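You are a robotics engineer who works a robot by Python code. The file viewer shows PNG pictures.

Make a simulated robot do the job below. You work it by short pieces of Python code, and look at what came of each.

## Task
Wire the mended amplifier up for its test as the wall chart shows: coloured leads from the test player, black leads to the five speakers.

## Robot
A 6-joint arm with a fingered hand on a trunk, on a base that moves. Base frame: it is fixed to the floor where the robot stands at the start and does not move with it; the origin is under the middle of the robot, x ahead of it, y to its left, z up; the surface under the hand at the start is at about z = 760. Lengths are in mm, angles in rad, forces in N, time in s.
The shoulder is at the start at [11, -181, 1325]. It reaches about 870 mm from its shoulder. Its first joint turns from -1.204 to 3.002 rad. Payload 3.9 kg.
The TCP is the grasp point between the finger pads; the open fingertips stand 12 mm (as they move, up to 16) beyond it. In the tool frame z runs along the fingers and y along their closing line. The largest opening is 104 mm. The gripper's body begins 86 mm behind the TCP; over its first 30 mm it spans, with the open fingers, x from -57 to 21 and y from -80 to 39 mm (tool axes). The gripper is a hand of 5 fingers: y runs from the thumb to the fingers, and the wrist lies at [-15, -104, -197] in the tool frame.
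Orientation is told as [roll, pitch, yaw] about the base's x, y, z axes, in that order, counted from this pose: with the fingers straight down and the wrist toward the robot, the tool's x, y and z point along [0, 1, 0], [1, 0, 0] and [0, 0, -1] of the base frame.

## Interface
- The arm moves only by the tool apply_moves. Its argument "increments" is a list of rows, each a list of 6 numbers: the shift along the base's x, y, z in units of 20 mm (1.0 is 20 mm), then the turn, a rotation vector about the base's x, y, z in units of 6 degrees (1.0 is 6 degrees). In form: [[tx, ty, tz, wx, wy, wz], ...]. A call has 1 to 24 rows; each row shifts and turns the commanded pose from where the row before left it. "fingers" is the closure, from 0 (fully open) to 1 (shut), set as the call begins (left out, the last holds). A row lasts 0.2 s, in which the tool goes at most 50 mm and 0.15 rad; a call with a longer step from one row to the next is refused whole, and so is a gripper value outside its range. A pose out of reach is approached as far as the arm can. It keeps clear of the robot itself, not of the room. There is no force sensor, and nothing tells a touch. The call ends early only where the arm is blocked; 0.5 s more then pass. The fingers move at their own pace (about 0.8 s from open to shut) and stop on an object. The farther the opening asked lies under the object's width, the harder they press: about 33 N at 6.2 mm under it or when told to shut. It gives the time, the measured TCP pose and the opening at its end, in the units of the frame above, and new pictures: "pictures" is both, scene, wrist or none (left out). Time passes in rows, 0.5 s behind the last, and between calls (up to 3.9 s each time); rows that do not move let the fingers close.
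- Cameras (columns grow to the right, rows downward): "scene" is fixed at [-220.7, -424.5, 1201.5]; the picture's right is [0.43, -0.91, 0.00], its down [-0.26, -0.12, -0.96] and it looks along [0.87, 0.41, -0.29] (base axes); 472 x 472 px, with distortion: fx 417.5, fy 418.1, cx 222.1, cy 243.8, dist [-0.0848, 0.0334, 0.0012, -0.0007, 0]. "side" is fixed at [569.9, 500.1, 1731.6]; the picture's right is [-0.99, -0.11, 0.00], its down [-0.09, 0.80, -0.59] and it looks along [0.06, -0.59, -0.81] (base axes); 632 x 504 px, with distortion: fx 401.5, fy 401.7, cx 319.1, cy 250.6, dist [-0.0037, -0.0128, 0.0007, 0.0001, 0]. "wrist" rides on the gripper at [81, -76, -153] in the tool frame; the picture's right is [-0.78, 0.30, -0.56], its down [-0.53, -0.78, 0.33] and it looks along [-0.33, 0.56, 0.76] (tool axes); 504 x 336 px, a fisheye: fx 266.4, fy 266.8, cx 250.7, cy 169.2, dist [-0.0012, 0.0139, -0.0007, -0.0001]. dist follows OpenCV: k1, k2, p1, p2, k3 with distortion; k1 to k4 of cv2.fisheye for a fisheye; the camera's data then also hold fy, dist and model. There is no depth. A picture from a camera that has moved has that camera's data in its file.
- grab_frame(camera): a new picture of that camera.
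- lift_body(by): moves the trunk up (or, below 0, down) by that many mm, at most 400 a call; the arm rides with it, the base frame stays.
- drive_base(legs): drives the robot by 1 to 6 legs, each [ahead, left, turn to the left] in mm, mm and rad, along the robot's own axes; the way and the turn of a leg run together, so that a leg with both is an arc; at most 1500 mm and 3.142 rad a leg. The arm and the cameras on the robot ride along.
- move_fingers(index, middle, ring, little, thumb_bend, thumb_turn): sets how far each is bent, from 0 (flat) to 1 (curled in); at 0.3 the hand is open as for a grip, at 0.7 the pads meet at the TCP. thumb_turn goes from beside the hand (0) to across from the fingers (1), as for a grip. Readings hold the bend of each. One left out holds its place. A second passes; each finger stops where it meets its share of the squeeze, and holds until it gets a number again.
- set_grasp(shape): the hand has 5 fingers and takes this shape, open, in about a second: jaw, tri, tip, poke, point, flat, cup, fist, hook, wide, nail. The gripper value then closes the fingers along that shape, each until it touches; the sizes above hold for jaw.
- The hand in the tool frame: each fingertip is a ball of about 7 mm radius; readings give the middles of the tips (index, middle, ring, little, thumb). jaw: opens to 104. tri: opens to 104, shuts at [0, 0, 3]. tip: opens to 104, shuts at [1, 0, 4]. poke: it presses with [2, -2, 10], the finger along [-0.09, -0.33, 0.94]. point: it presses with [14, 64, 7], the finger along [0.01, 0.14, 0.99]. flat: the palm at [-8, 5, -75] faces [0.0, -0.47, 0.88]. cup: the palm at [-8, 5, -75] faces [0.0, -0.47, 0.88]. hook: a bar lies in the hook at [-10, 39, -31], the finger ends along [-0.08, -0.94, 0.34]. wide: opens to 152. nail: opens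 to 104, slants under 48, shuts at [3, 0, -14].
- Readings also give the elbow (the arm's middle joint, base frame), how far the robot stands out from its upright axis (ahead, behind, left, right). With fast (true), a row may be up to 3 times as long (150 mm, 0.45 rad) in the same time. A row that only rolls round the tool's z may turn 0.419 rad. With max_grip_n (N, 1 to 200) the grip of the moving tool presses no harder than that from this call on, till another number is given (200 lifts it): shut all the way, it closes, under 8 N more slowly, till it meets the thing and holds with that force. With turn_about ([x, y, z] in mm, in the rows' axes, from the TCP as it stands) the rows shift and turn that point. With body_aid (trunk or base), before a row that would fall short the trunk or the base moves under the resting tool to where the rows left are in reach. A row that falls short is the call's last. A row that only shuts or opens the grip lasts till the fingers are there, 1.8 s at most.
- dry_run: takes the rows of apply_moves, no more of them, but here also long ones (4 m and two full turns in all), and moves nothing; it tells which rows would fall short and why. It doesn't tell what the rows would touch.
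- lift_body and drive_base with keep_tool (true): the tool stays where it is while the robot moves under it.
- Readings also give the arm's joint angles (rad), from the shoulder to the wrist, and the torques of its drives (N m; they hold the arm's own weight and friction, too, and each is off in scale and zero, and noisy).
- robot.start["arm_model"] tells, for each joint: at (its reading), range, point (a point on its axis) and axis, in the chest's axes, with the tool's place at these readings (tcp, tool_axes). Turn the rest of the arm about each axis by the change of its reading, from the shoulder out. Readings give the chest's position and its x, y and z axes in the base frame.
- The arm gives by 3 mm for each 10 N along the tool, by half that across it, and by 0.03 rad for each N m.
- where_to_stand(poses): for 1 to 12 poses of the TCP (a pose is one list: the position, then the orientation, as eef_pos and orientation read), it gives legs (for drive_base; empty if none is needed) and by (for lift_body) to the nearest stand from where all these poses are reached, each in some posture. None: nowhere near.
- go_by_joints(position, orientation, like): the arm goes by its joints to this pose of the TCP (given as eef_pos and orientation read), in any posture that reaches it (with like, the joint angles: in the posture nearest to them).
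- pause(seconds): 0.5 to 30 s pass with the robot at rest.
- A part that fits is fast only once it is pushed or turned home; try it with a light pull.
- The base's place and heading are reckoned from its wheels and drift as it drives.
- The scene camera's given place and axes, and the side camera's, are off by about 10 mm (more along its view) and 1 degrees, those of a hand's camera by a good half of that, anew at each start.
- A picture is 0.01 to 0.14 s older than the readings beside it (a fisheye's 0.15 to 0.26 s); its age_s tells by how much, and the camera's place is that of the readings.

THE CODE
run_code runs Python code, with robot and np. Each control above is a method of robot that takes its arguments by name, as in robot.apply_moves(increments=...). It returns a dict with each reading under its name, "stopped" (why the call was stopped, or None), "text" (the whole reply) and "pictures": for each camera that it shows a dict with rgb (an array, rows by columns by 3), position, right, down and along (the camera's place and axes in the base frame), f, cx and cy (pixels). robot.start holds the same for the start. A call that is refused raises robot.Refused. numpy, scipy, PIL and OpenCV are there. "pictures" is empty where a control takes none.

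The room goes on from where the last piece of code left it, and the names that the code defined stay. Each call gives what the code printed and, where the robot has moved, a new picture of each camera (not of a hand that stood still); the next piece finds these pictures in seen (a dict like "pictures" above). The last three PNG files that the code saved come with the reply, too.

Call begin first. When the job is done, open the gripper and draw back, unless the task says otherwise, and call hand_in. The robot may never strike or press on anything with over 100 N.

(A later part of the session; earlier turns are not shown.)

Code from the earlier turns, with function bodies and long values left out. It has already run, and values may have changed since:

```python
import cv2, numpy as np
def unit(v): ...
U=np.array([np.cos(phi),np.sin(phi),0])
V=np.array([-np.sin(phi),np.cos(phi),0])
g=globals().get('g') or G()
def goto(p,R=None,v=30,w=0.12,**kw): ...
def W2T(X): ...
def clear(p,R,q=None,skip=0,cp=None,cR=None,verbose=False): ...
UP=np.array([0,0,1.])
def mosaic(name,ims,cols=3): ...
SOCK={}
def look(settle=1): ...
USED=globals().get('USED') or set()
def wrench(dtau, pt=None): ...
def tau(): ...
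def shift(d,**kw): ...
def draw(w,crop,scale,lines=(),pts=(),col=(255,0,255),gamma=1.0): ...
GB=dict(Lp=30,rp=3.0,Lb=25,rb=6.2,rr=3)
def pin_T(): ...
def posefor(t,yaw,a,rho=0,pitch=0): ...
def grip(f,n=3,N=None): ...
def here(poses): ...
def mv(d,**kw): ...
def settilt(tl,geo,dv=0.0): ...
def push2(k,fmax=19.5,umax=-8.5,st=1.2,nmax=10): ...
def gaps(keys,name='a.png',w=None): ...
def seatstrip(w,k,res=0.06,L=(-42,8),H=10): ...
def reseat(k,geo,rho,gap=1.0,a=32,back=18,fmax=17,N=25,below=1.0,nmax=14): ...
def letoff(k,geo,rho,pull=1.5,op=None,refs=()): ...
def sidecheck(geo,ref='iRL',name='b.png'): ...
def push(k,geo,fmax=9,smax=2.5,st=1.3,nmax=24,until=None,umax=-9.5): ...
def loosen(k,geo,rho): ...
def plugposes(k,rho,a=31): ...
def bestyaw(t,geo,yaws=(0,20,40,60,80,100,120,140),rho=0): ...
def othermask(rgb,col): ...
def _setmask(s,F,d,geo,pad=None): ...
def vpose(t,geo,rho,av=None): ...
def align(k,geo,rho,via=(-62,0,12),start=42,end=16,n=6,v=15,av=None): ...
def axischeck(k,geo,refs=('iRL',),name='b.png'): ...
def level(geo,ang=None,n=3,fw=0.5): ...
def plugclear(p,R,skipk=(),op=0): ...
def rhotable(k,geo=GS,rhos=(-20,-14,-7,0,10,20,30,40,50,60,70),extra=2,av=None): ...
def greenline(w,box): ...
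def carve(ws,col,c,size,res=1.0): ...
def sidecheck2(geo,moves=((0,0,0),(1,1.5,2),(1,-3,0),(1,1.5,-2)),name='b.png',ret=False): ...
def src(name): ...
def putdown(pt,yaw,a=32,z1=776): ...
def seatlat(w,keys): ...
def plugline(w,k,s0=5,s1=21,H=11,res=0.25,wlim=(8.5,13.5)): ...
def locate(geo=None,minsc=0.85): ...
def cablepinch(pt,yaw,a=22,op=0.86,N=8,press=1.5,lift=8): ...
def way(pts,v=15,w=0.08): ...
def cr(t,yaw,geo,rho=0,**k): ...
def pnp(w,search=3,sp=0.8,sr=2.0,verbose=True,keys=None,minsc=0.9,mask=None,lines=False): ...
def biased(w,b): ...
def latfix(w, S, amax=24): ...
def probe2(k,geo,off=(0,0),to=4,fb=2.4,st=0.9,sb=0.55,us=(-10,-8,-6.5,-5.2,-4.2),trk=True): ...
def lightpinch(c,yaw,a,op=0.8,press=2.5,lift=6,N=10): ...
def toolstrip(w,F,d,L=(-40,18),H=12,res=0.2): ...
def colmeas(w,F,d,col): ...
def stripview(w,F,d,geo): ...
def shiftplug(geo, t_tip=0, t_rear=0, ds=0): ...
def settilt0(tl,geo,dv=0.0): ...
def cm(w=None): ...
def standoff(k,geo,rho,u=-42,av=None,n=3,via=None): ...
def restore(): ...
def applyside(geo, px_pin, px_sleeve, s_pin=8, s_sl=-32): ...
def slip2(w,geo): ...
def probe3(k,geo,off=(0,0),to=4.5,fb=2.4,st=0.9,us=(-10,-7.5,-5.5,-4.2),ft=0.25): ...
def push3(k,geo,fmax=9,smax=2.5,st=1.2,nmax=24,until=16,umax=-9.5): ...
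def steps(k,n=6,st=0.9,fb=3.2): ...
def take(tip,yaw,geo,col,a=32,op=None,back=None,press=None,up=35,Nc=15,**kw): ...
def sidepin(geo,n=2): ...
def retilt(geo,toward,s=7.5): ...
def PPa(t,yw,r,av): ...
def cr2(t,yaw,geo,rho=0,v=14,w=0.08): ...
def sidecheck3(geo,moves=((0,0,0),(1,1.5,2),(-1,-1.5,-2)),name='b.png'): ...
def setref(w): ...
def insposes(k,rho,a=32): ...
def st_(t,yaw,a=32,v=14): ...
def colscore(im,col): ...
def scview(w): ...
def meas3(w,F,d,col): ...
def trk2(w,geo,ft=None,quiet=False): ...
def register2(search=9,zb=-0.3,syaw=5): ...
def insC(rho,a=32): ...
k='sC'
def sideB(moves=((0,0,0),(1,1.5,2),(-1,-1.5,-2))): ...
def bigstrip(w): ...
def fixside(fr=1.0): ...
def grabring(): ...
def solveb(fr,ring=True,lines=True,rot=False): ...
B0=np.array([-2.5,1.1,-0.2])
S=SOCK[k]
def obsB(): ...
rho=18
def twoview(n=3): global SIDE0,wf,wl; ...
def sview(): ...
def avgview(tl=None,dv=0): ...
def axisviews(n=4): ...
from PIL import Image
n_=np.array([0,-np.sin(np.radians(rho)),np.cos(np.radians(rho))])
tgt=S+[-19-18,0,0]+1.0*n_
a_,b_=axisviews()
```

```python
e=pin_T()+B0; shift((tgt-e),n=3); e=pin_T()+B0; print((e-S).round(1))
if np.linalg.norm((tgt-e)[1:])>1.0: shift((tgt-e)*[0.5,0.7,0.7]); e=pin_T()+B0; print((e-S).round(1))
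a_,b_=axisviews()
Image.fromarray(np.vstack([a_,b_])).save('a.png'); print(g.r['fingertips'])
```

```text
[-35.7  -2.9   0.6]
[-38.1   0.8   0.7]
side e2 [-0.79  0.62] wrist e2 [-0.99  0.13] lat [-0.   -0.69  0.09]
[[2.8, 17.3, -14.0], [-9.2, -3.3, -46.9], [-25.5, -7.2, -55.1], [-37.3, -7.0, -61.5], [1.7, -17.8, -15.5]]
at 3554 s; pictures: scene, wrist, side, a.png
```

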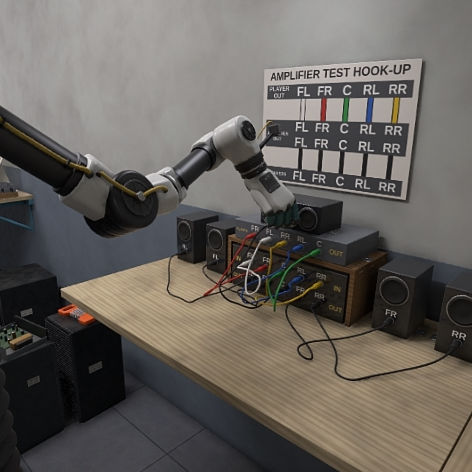

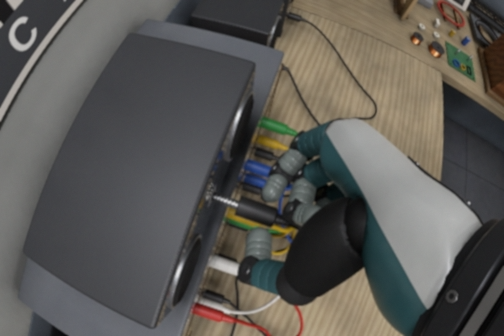

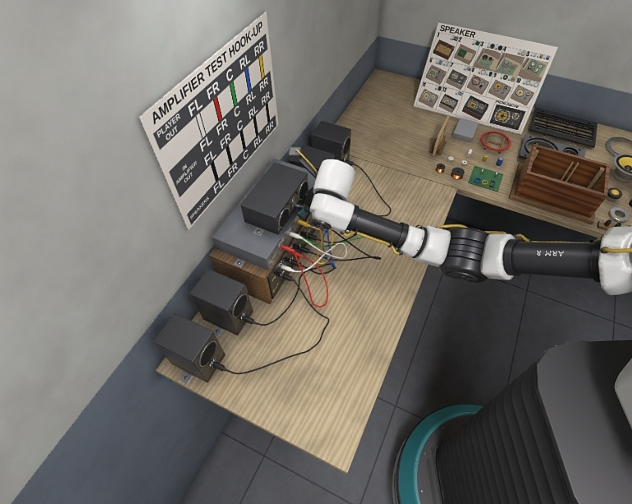

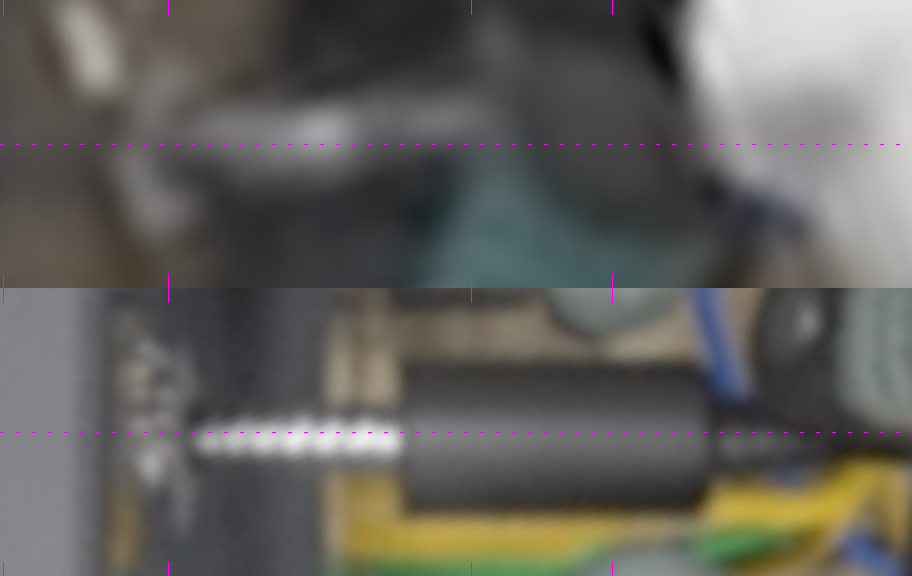

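```python
g.t0=tau(); g.est=np.zeros(3)
grip(0.88,2,10); grip(1.0,4,12); grip(1.0,3,28); print('grip F',wrench(tau()-g.t0).round(1),g.r['fingertips'][0],g.r['fingertips'][4])
log=[]; ims=[]
for it in range(24):
    mv((1.3,0,0)); Fz=wrench(tau()-g.t0); e=pin_T()-S+B0; log.append('%.1f:%.1f(%.1f,%.1f)'%(e[0],-Fz[0],Fz[1],Fz[2])); ims.append(draw(look(0),(205,180,315,252),4,gamma=0.8))
    if -Fz[0]>19.5 or e[0]>-10: break
print(' '.join(log),Fz.round(1)); i=np.unique(np.linspace(0,len(ims)-1,6).round().astype(int)); mosaic('b.png',[ims[j] for j in i])
a_,b_=axisviews()
Image.fromarray(np.vstack([a_,b_])).save('a.png')
```

```text
grip F [ 0.  -0.1 -0.4] [4.5, 11.4, -13.8] [2.8, -11.1, -16.3]
-37.8:1.9(-0.4,-0.4) -35.9:3.8(-0.5,-0.2) -34.1:4.7(-0.4,-0.5) -32.2:3.0(-1.7,-1.4) -31.2:4.5(-0.4,-0.4) -30.7:5.0(-0.7,-0.1) -30.7:6.6(-0.1,0.2) -29.0:7.1(0.1,-1.3) -28.5:10.2(0.8,-0.2) -29.4:11.0(0.1,-0.6) -27.7:10.9(-0.7,-1.7) -27.3:12.4(0.9,-0.7) -23.9:8.5(0.2,-0.7) -23.2:9.2(0.8,1.0) -21.0:8.6(-0.2,-0.6) -18.6:8.6(-0.6,-0.9) -17.8:8.5(-1.0,-0.8) -17.7:10.4(0.6,-0.6) -17.6:11.8(-0.7,-0.7) -17.4:13.7(-0.7,-1.4) -15.9:16.1(-0.1,-1.0) -15.4:15.5(-0.5,-0.8) -14.6:17.7(0.7,0.3) -13.3:19.1(0.5,0.7) [-19.1   0.5   0.7]
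side e2 [-0.79  0.62] wrist e2 [-0.99  0.13] lat [ 0.   -0.32  0.04]
at 3570 s; pictures: scene, wrist, side, b.png, a.png
```

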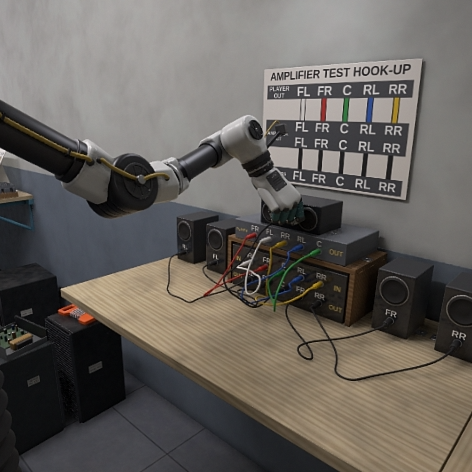

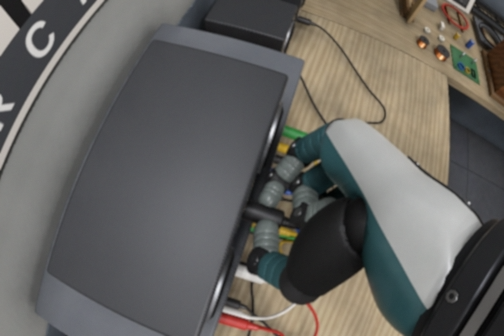

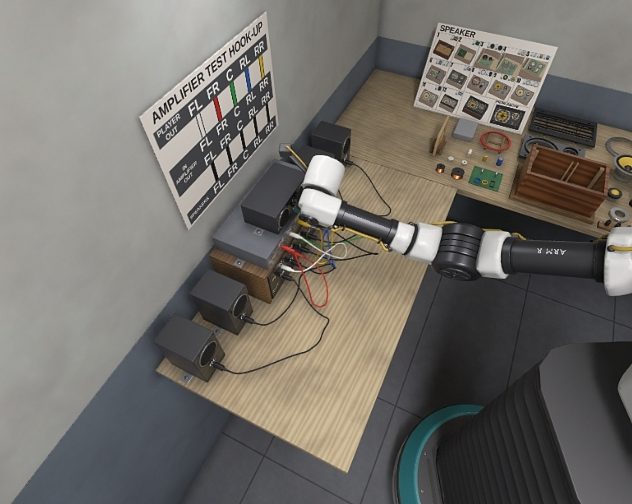

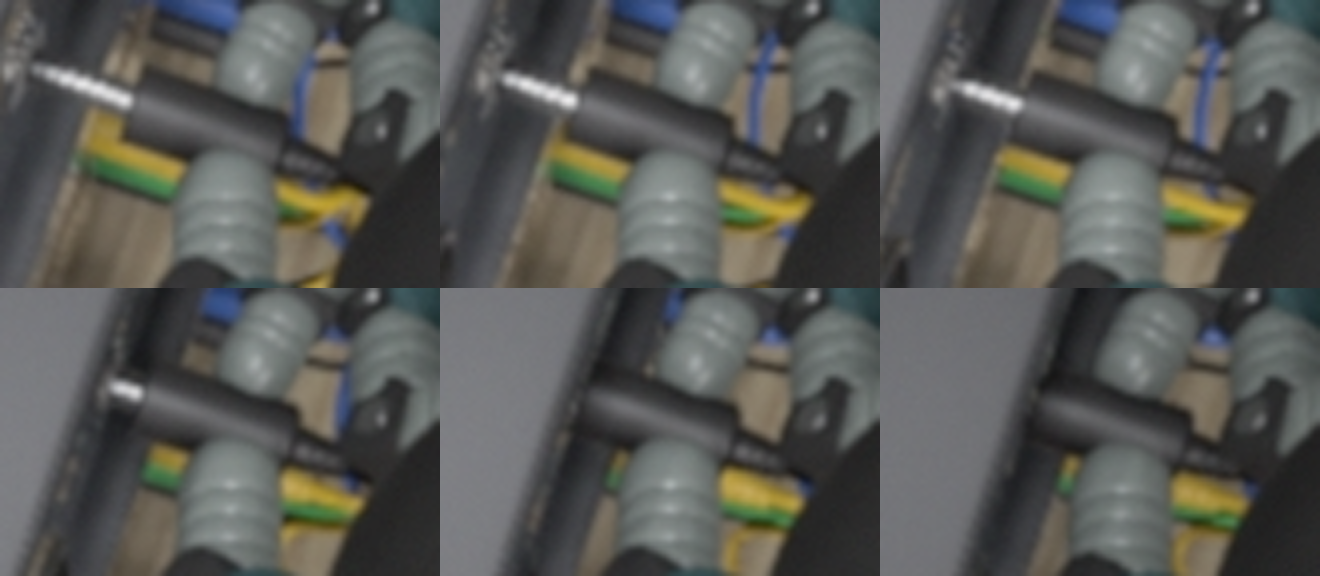

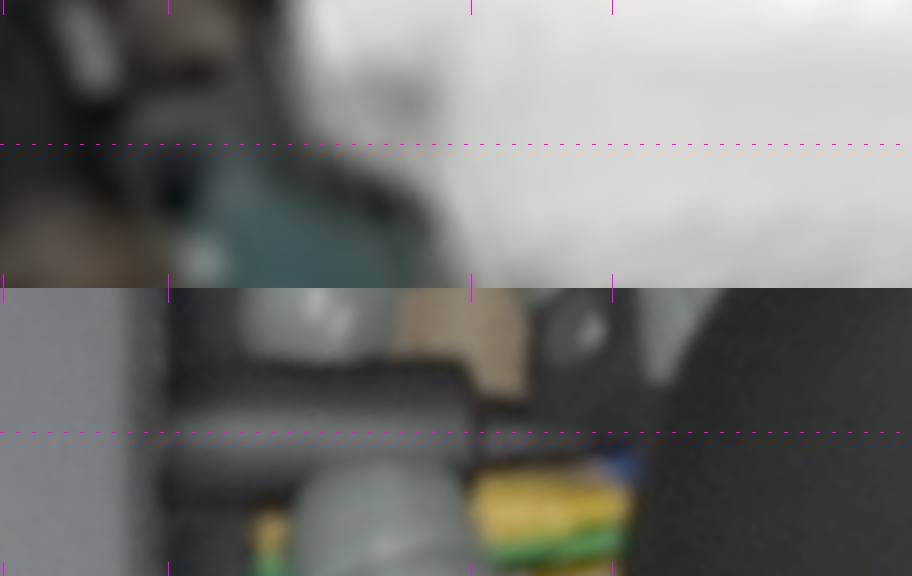

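```python
USED.add(k); Fz=wrench(tau()-g.t0); log=[]
mv((min(0,(Fz[0]+4)*0.5),0,0),n=2)
for it in range(6):
    Fz=wrench(tau()-g.t0); log.append('%.1f'%Fz[0])
    if Fz[0]>-1.0: break
    mv((-1.0,0,0))
mv((1.2,0,0)); grip(GB['rel'],4,200)
shift(np.array([-5,0,0])+8*n_,n=2); shift(np.array([-14,0,0])+8*n_,n=2); shift(np.array([-16,0,0])+5*n_,n=2)
print(log)
a_,b_=axisviews()
Image.fromarray(np.vstack([a_,b_])).save('a.png')
w=biased(look(0),B0); Image.fromarray(seatstrip(w,'sC')).save('b.png')
```

```text
['-3.9', '-3.6', '1.3']
side e2 [-0.79  0.62] wrist e2 [-1.    0.09] lat [ 0.    1.06 -0.09]
at 3577 s; pictures: scene, wrist, side, a.png, b.png
```

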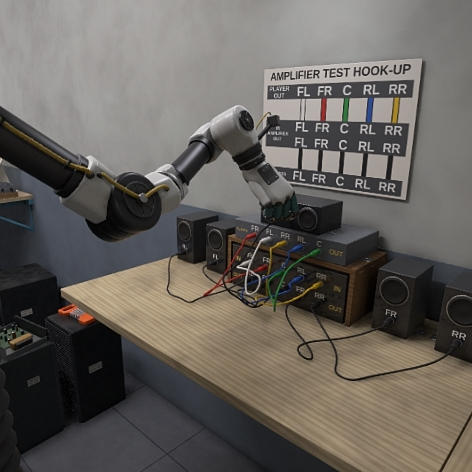

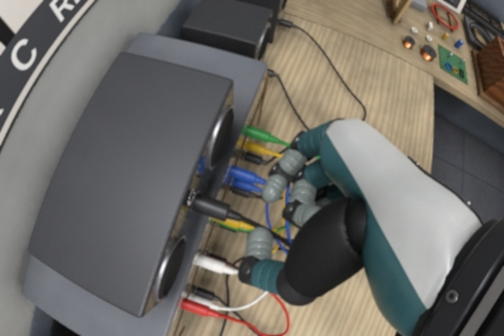

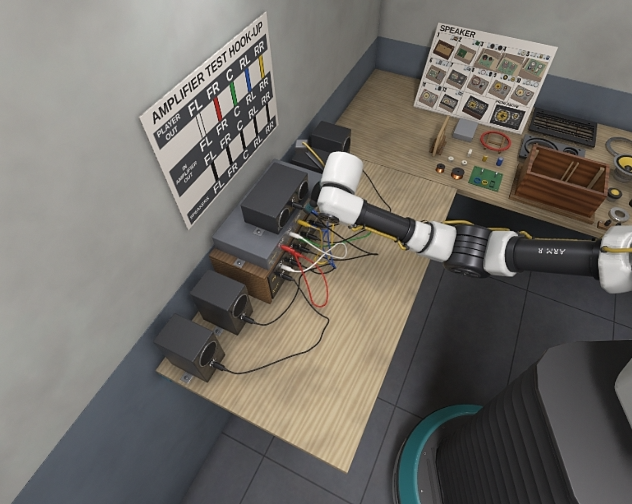

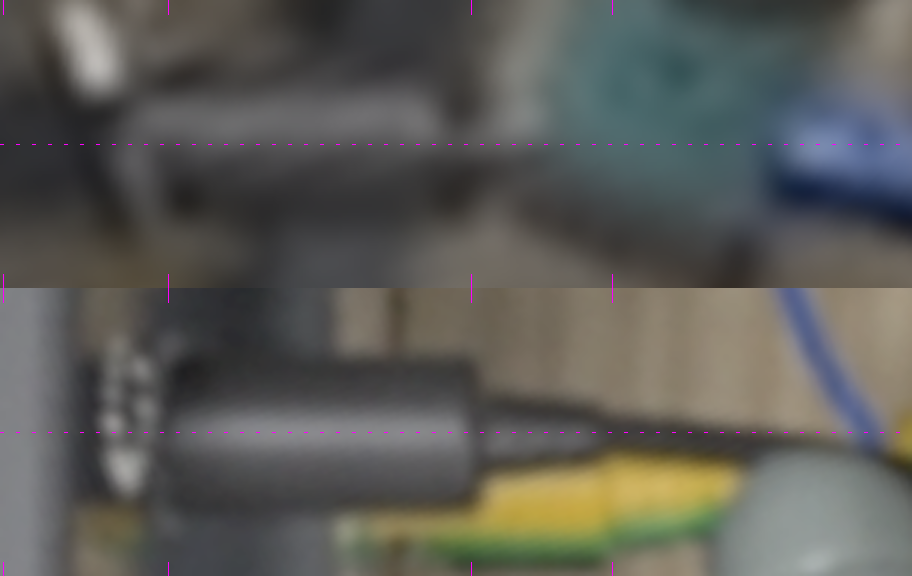

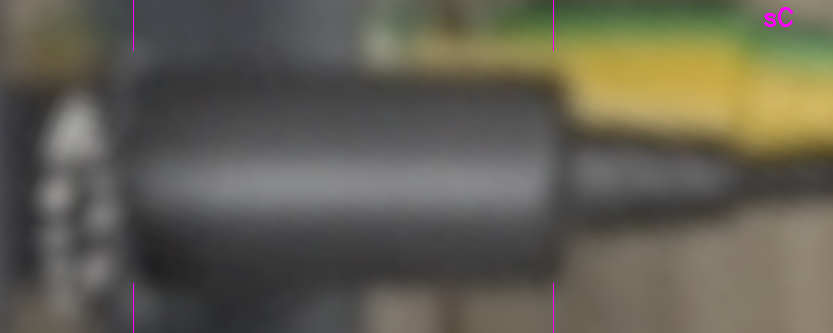

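```python
shift(np.array([-15,0,0])+35*n_,n=4)
shift((-70,0,10),n=5)
print((pin_T()+B0).round(1))
w=look(0); Image.fromarray(cv2.resize(w['rgb'],None,fx=2.5,fy=2.5,interpolation=cv2.INTER_CUBIC)).save('a.png')
print({k_:tuple(np.round(v_,1)) for k_,v_ in SOCK.items()})
```

```text
[-124.3  -16.1 1041.6]
{'iFL': (np.float64(0.0), np.float64(104.0), np.float64(840.0)), 'iFR': (np.float64(0.0), np.float64(52.0), np.float64(840.0)), 'iC': (np.float64(0.0), np.float64(0.0), np.float64(840.0)), 'iRL': (np.float64(0.0), np.float64(-52.0), np.float64(840.0)), 'iRR': (np.float64(0.0), np.float64(-104.0), np.float64(840.0)), 'oRL': (np.float64(0.0), np.float64(104.0), np.float64(792.0)), 'oFL': (np.float64(0.0), np.float64(52.0), np.float64(792.0)), 'oC': (np.float64(0.0), np.float64(0.0), np.float64(792.0)), 'oFR': (np.float64(0.0), np.float64(-52.0), np.float64(792.0)), 'oRR': (np.float64(0.0), np.float64(-104.0), np.float64(792.0)), 'pFR': (np.float64(0.0), np.float64(92.0), np.float64(914.0)), 'pFL': (np.float64(0.0), np.float64(46.0), np.float64(914.0)), 'pRR': (np.float64(0.0), np.float64(0.0), np.float64(914.0)), 'pRL': (np.float64(0.0), np.float64(-46.0), np.float64(914.0)), 'pC': (np.float64(0.0), np.float64(-92.0), np.float64(914.0)), 'sC': (np.float64(9.8), np.float64(0.0), np.float64(976.0)), 'sFR': (np.float64(29.8), np.float64(-260.0), np.float64(792.0)), 'sRR': (np.float64(29.8), np.float64(-396.0), np.float64(792.0)), 'sFL': (np.float64(29.8), np.float64(260.0), np.float64(792.0)), 'sRL': (np.float64(29.8), np.float64(395.0), np.float64(792.0))}
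at 3579 s; pictures: scene, wrist, side, a.png
```

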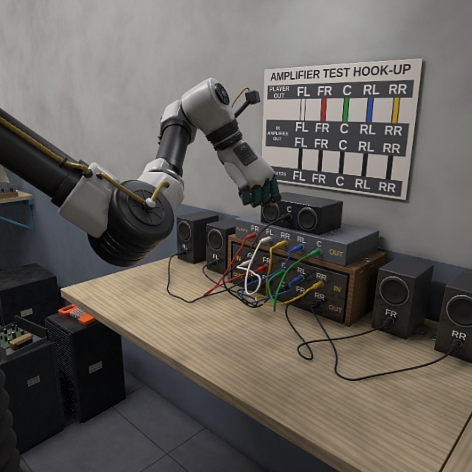

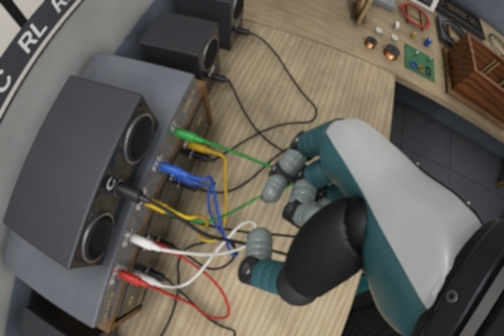

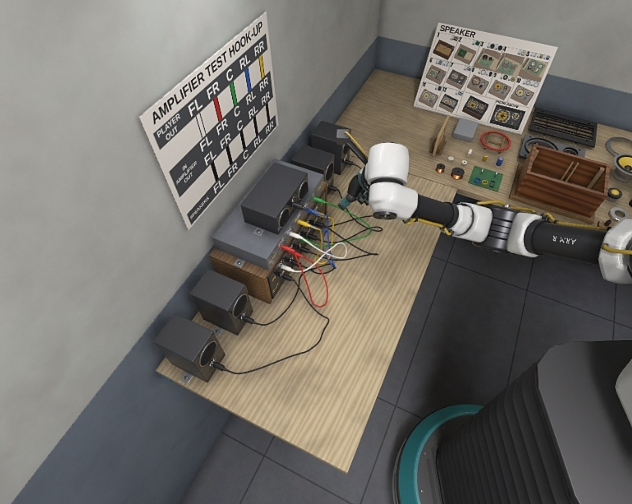

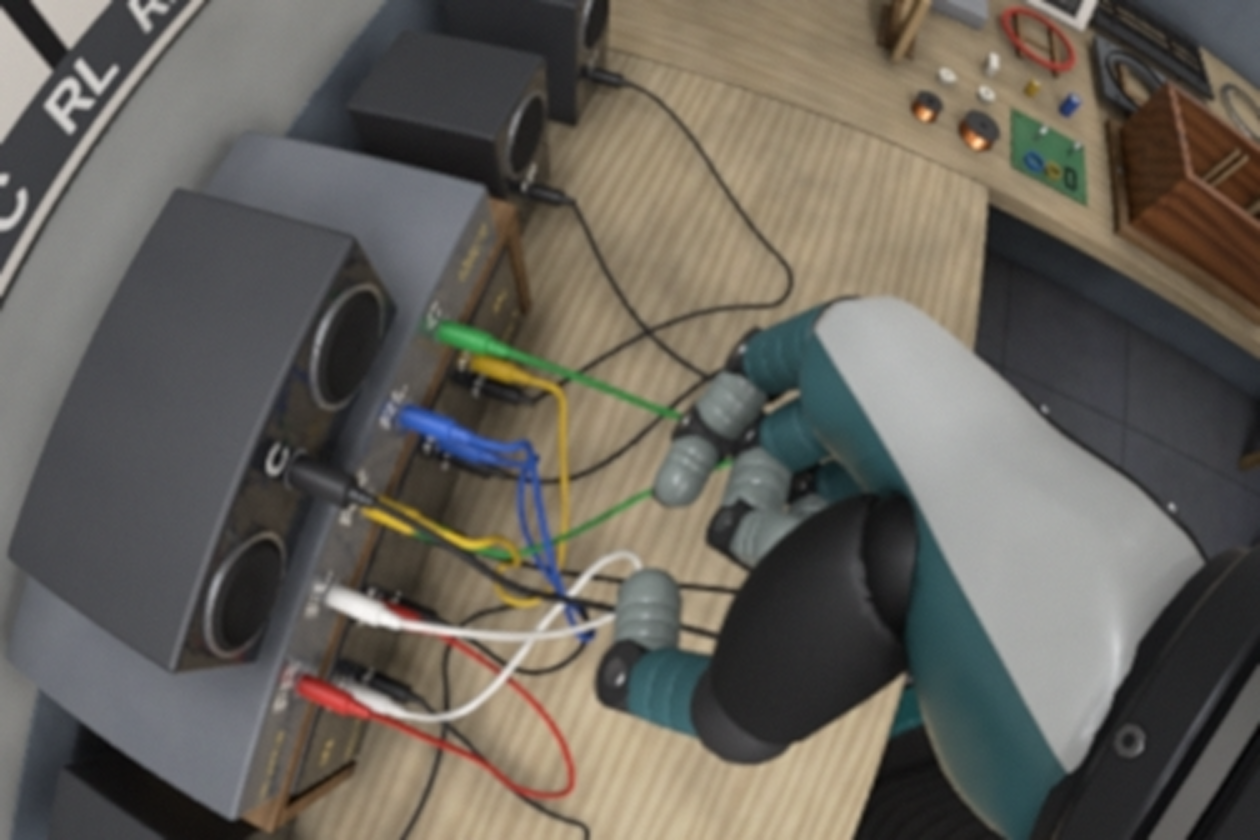

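```python
def allstrips(w,keys,name,cols=3,res=0.11):
    ims=[seatstrip(w,x,res=res,L=(-45,10),H=11) for x in keys]
    mosaic(name,ims,cols)
w=biased(look(0),B0)
allstrips(w,['sC','pFR','pFL','pRR','pRL','pC','iRR','oRR','sFR','sRR','iFL','oRL'],'a.png')
P1=posefor((-225,70,1000),42,30)
print(here([P1]))
print(src('goto')); print(src('posefor')); print(src('J') if 'J' in globals() else '')
```

```text
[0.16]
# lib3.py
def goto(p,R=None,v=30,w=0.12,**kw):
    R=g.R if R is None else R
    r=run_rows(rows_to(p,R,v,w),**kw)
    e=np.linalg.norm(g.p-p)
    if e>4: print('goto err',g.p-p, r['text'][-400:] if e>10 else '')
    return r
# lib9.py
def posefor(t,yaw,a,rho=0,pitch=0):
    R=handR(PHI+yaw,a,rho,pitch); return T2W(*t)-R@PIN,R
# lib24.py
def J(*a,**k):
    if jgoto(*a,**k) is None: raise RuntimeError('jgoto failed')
at 3579 s; pictures: a.png
```

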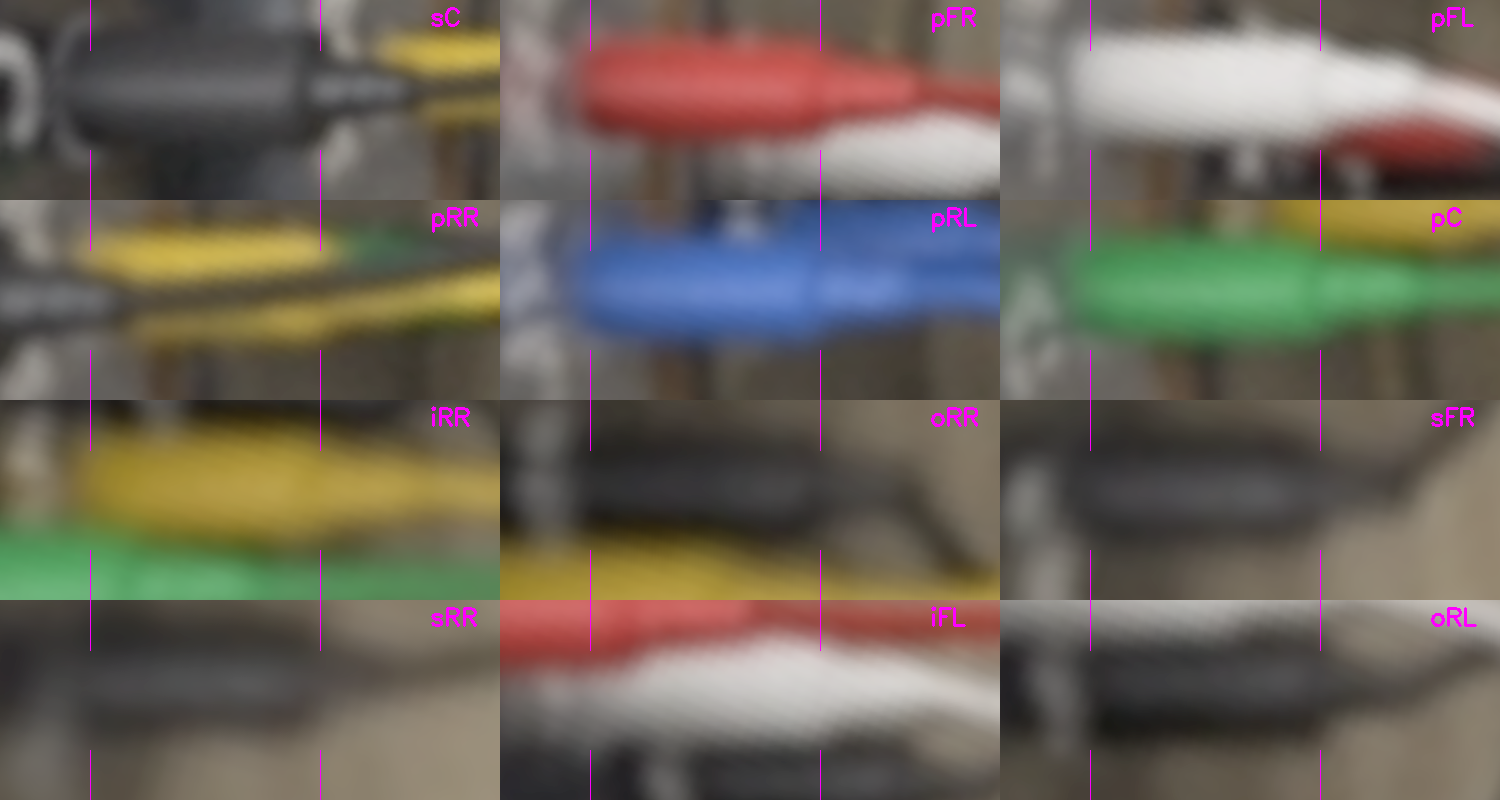

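```python
shift((-60,30,10),n=5)
goto(*P1,v=15,w=0.06)
w=biased(look(0),B0)
print(W2T(w['position']).round(0))
Image.fromarray(cv2.resize(w['rgb'],None,fx=2.5,fy=2.5,interpolation=cv2.INTER_CUBIC)).save('b.png')
allstrips(w,['iFL','iFR','iC','iRL','iRR','oRL','oFL','oC','oFR','oRR','pRR','sFL'],'a.png')
```

```text
[-277.  129. 1156.]
at 3584 s; pictures: scene, wrist, side, b.png, a.png
```

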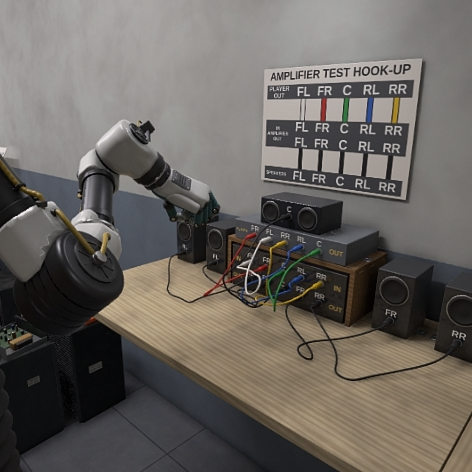

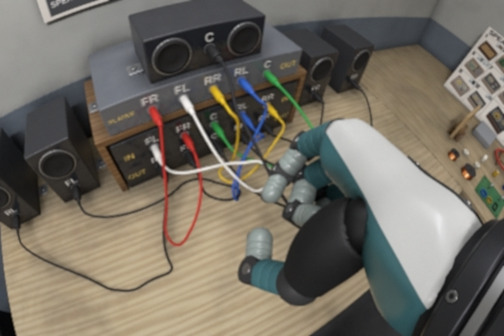

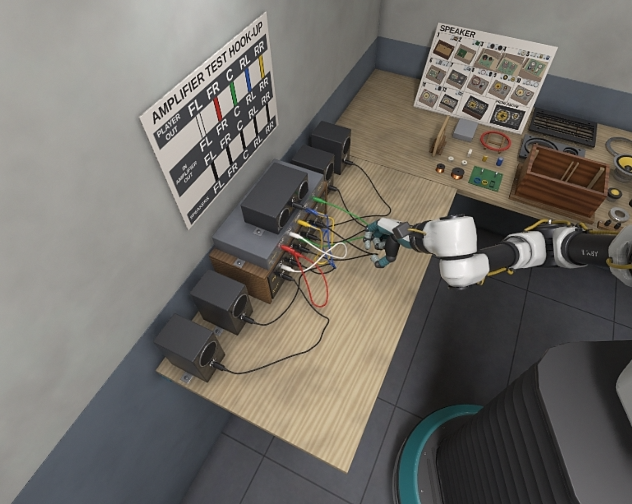

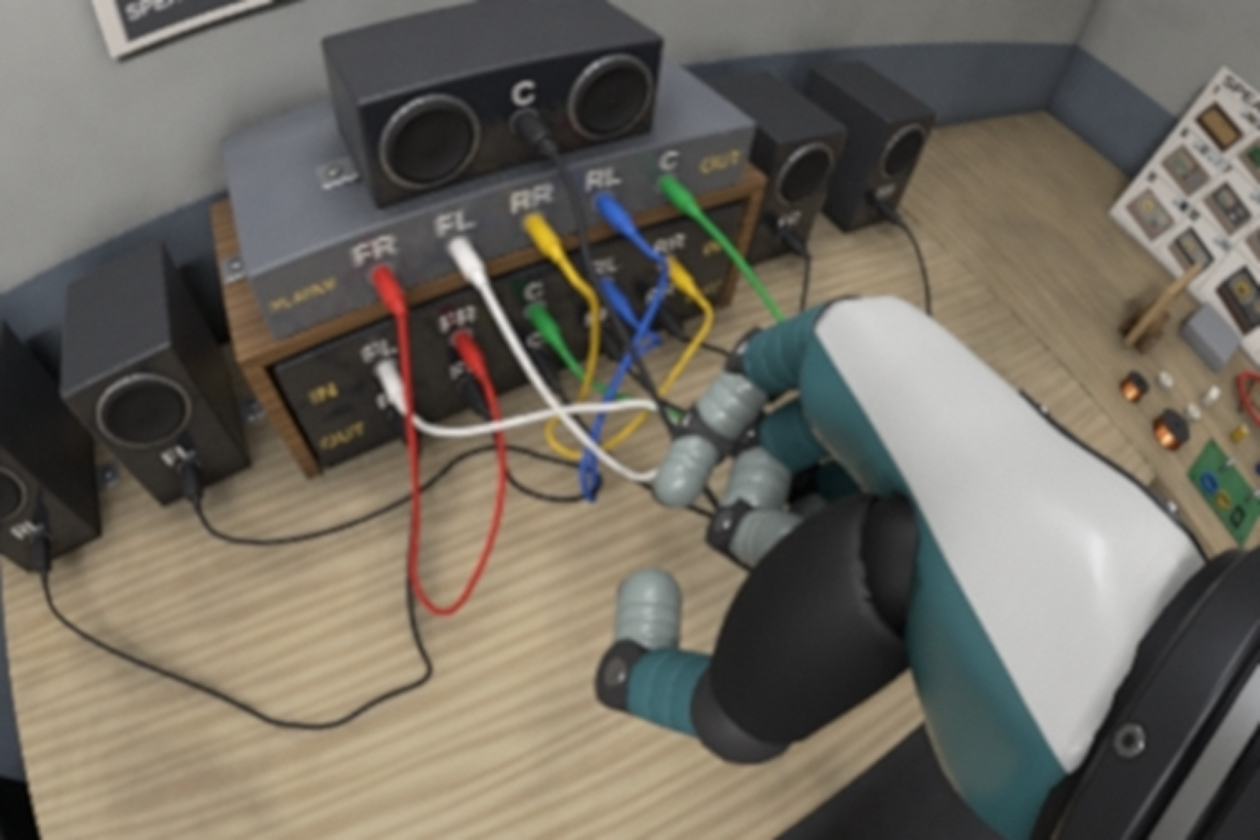

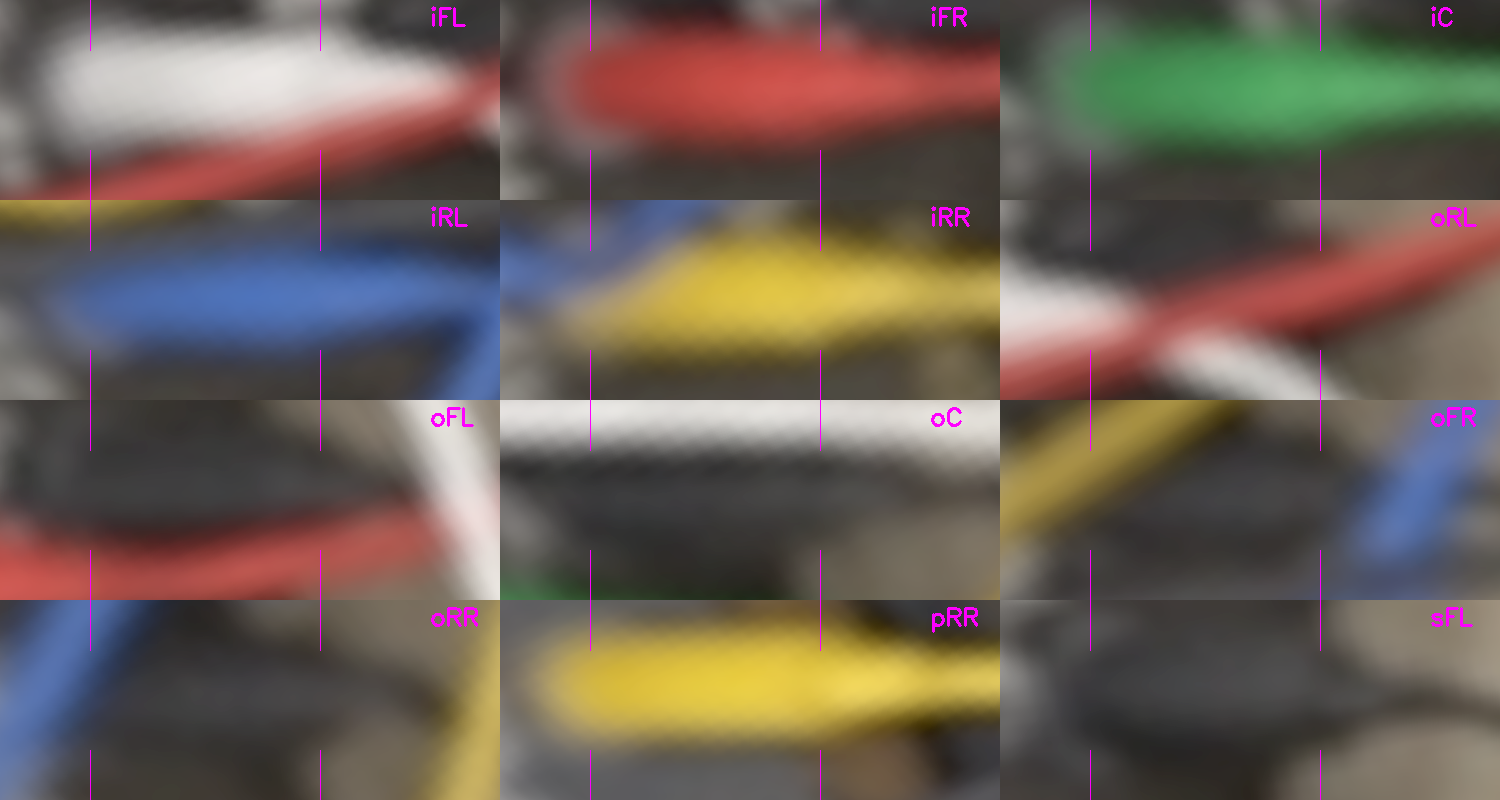

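```python
print(src('clear')); print(src('here'))
for t,yaw,a,r_ in [((-70,190,930),0,26,0),((-70,190,930),0,26,-15),((-70,190,930),20,26,0),((-70,-190,930),0,26,30),((-70,-190,930),0,26,18),((-80,150,960),0,26,18)]:
    p,R=posefor(t,yaw,a,r_)
    cam=W2T(p+R@np.array([81,-76,-153.]))
    al=R@np.array([-0.33,0.56,0.76]); al=np.array([al@U,al@V,al@UP])
    ang=[round(float(np.degrees(np.arccos(unit(SOCK[x]-cam)@al)))) for x in ('oRL','oC','oRR')]
    print(t,yaw,a,r_,'cam',cam.round(0),'along',al.round(2),ang,here([(p,R)]),clear(p,R))
```

```text
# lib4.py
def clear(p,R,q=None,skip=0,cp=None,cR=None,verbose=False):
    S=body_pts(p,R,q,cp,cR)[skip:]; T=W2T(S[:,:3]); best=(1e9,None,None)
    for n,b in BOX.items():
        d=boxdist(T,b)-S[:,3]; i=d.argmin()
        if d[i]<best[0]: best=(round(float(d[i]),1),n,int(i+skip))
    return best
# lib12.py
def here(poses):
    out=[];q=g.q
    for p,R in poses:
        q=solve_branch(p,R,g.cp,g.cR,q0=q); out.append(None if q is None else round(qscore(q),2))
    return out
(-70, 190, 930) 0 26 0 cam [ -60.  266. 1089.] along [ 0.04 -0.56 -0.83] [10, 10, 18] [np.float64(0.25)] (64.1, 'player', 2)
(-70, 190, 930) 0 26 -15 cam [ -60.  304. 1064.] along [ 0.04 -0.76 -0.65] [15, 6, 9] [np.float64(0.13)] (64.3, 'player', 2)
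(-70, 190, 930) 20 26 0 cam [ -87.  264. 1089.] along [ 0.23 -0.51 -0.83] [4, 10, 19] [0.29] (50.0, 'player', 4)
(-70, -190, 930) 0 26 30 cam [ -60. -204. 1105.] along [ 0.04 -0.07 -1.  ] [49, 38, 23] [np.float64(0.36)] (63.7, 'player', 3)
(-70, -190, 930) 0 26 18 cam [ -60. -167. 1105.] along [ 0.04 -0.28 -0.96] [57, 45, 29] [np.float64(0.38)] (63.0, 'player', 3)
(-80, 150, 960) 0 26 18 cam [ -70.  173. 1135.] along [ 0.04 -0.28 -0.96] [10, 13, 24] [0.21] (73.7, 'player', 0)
at 3584 s; pictures: none, as the robot has not moved
```

```python
goto(*posefor((-170,200,1000),10,26,5),v=15,w=0.06)
goto(*posefor((-60,215,945),0,26,-5),v=12,w=0.06)
w=biased(look(0),B0)
print(W2T(w['position']).round(0))
Image.fromarray(cv2.resize(w['rgb'],None,fx=2.5,fy=2.5,interpolation=cv2.INTER_CUBIC)).save('b.png')
allstrips(w,['iFL','iFR','iC','iRL','iRR','oRL','oFL','oC','oFR','oRR','pRR','sFL'],'a.png')
```

```text
[ -47.  305. 1093.]
at 3591 s; pictures: scene, wrist, side, b.png, a.png
```

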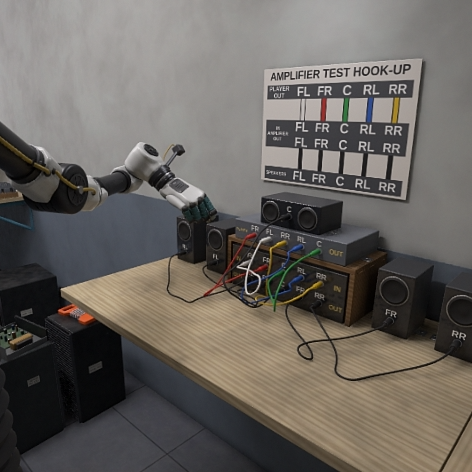

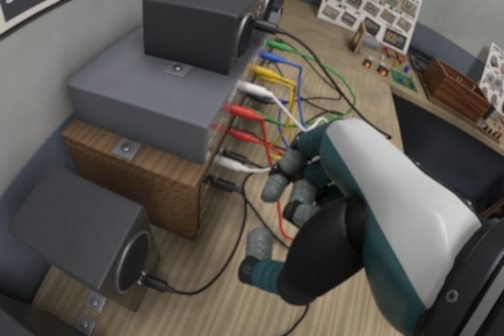

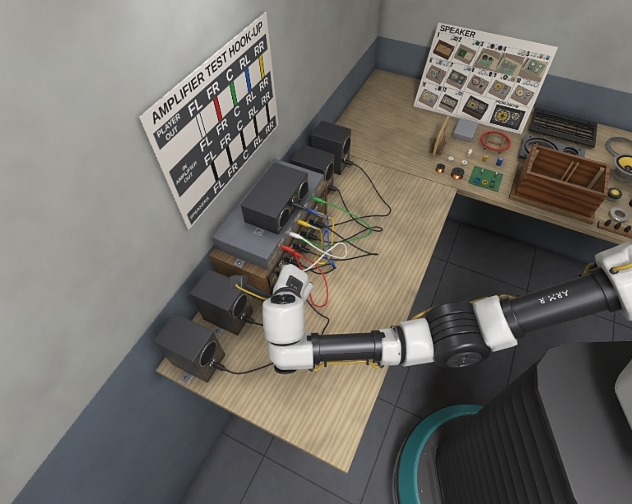

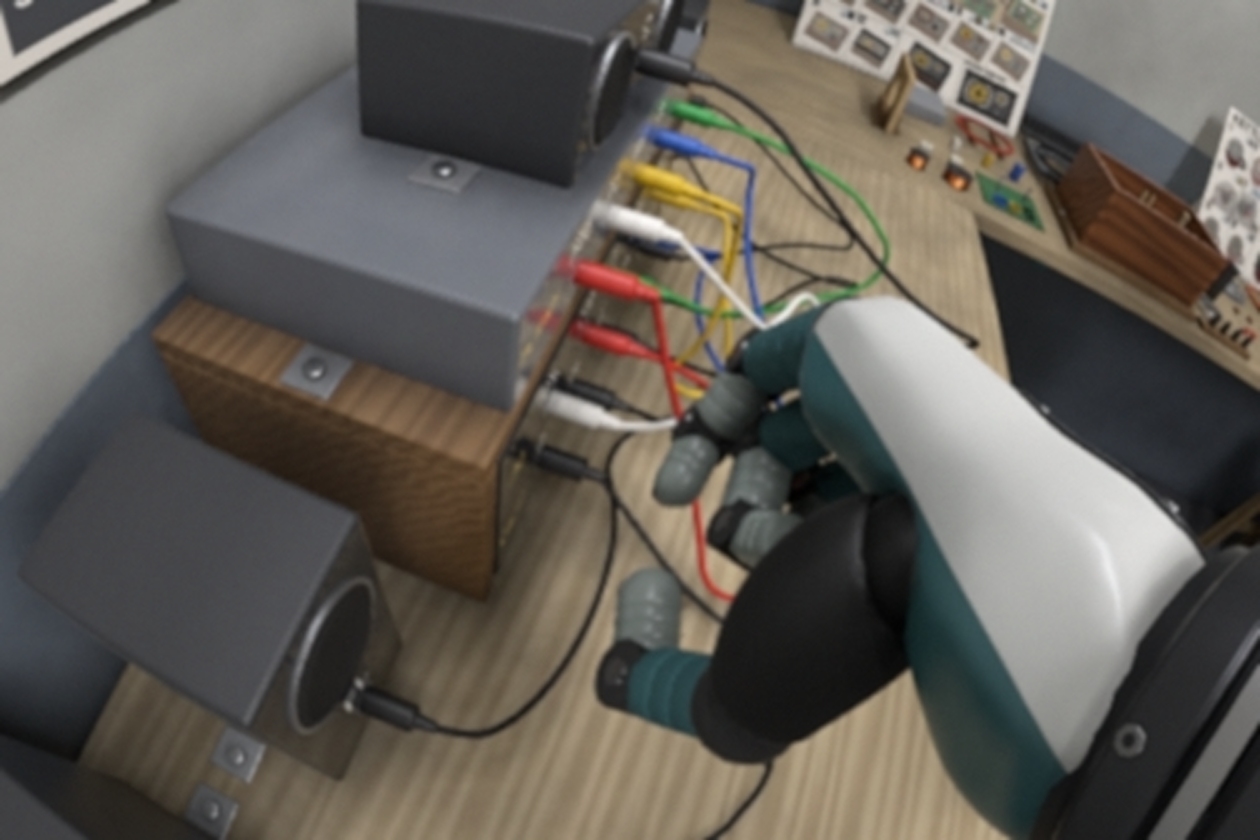

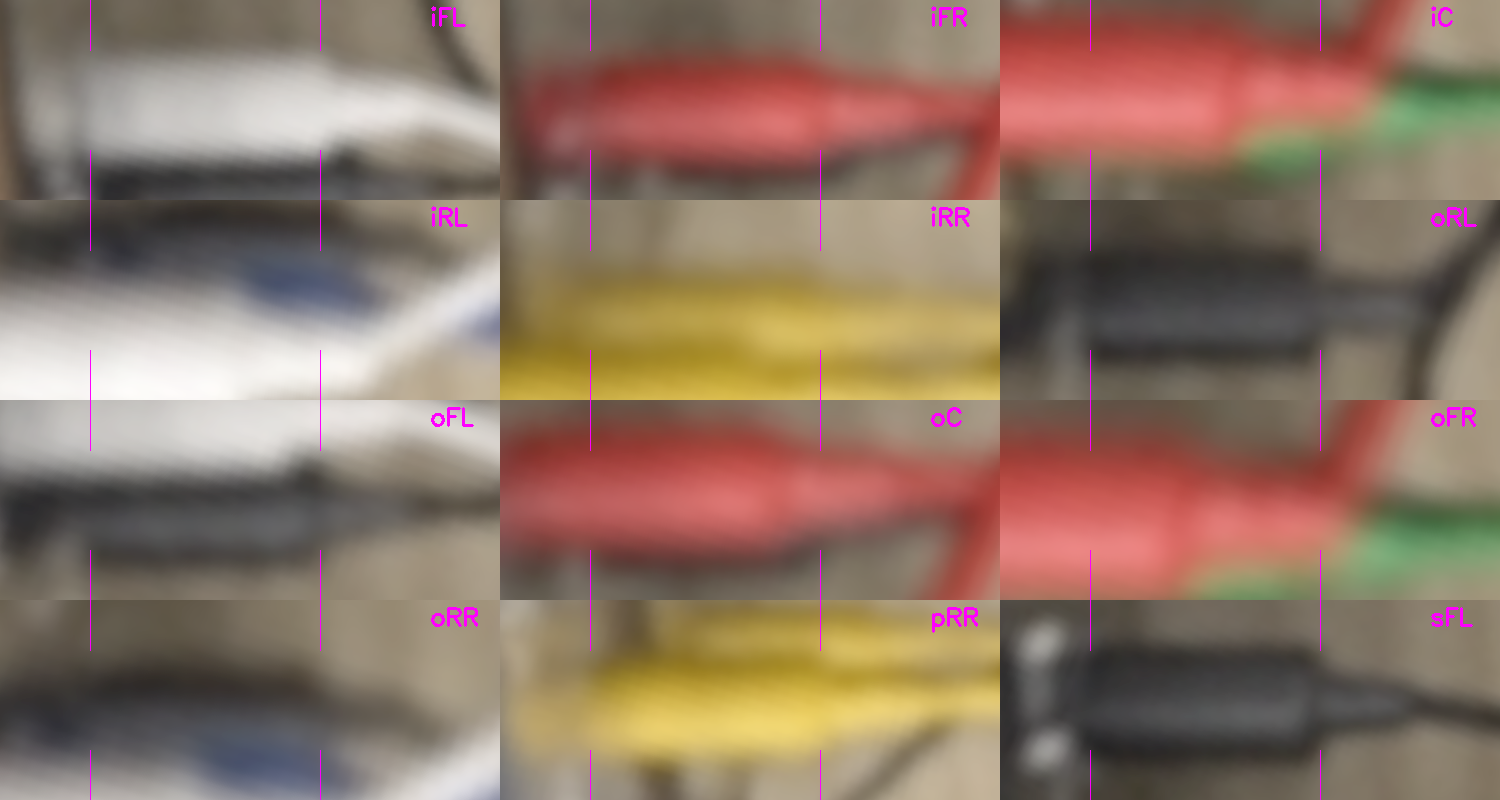

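```python
ims=[]
goto(*posefor((-70,180,978),0,26,15),v=12,w=0.06)
w=biased(look(0),B0); print(W2T(w['position']).round(0)); ims+= [seatstrip(w,x,res=0.11,L=(-45,10),H=11) for x in ('oC','oFR','iRR')]
goto(*posefor((-70,140,980),0,26,18),v=12,w=0.06)
w=biased(look(0),B0); print(W2T(w['position']).round(0)); ims+= [seatstrip(w,x,res=0.11,L=(-45,10),H=11) for x in ('oC','oFR','iC')]
goto(*posefor((-75,72,1000),0,26,18),v=12,w=0.06)
w=biased(look(0),B0); print(W2T(w['position']).round(0)); ims+= [seatstrip(w,x,res=0.11,L=(-45,10),H=11) for x in ('iC','iRL','oFR')]
mosaic('a.png',ims,3)
```

```text
[ -60.  211. 1149.]
[ -58.  165. 1152.]
[ -63.   98. 1172.]
at 3596 s; pictures: scene, wrist, side, a.png
```

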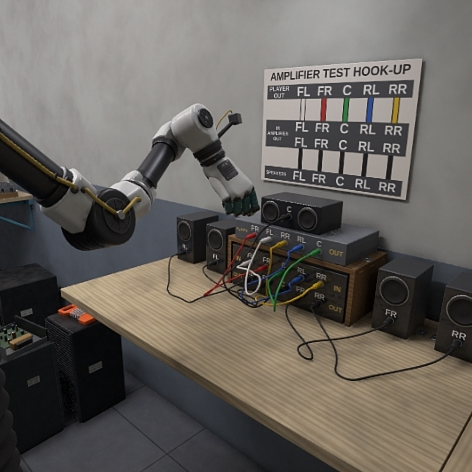

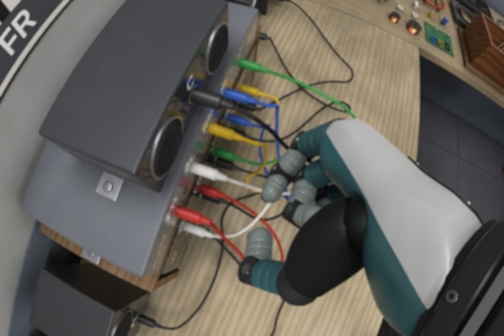

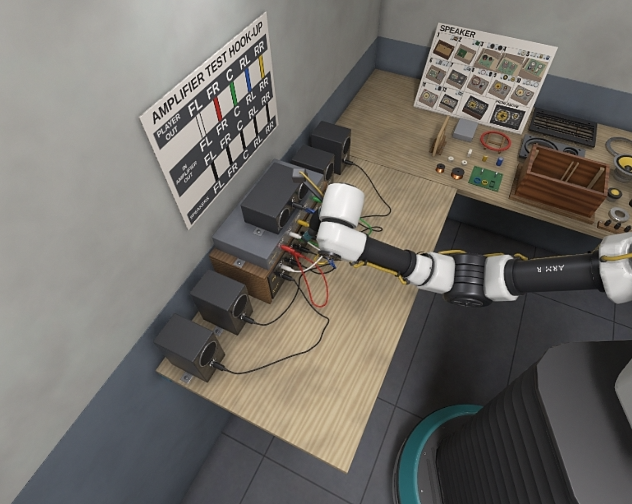

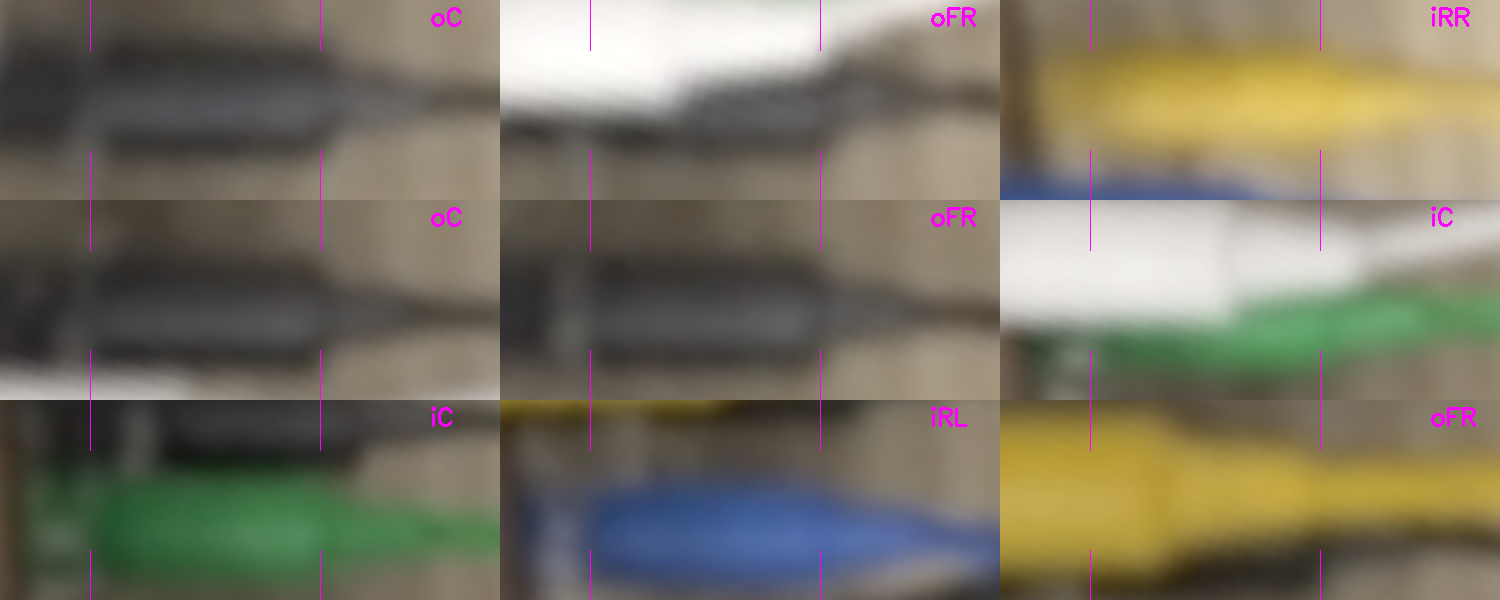

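```python
goto(*posefor((-120,200,1000),5,26,18),v=15,w=0.06)
P2=posefor((-90,330,985),0,26,10); print(here([P2]), clear(*P2))
if here([P2])[0] is not None: goto(*P2,v=15,w=0.06)
w=biased(look(0),B0); print(W2T(w['position']).round(0)); mosaic('a.png',[seatstrip(w,x,res=0.11,L=(-45,10),H=11) for x in ('sRL','sFL')],2)
Image.fromarray(cv2.resize(w['rgb'],None,fx=2,fy=2,interpolation=cv2.INTER_CUBIC)).save('b.png')
```

```text
[0.07] (142.3, 'FL', 0)
[ -80.  380. 1154.]
at 3601 s; pictures: scene, wrist, side, a.png, b.png
```

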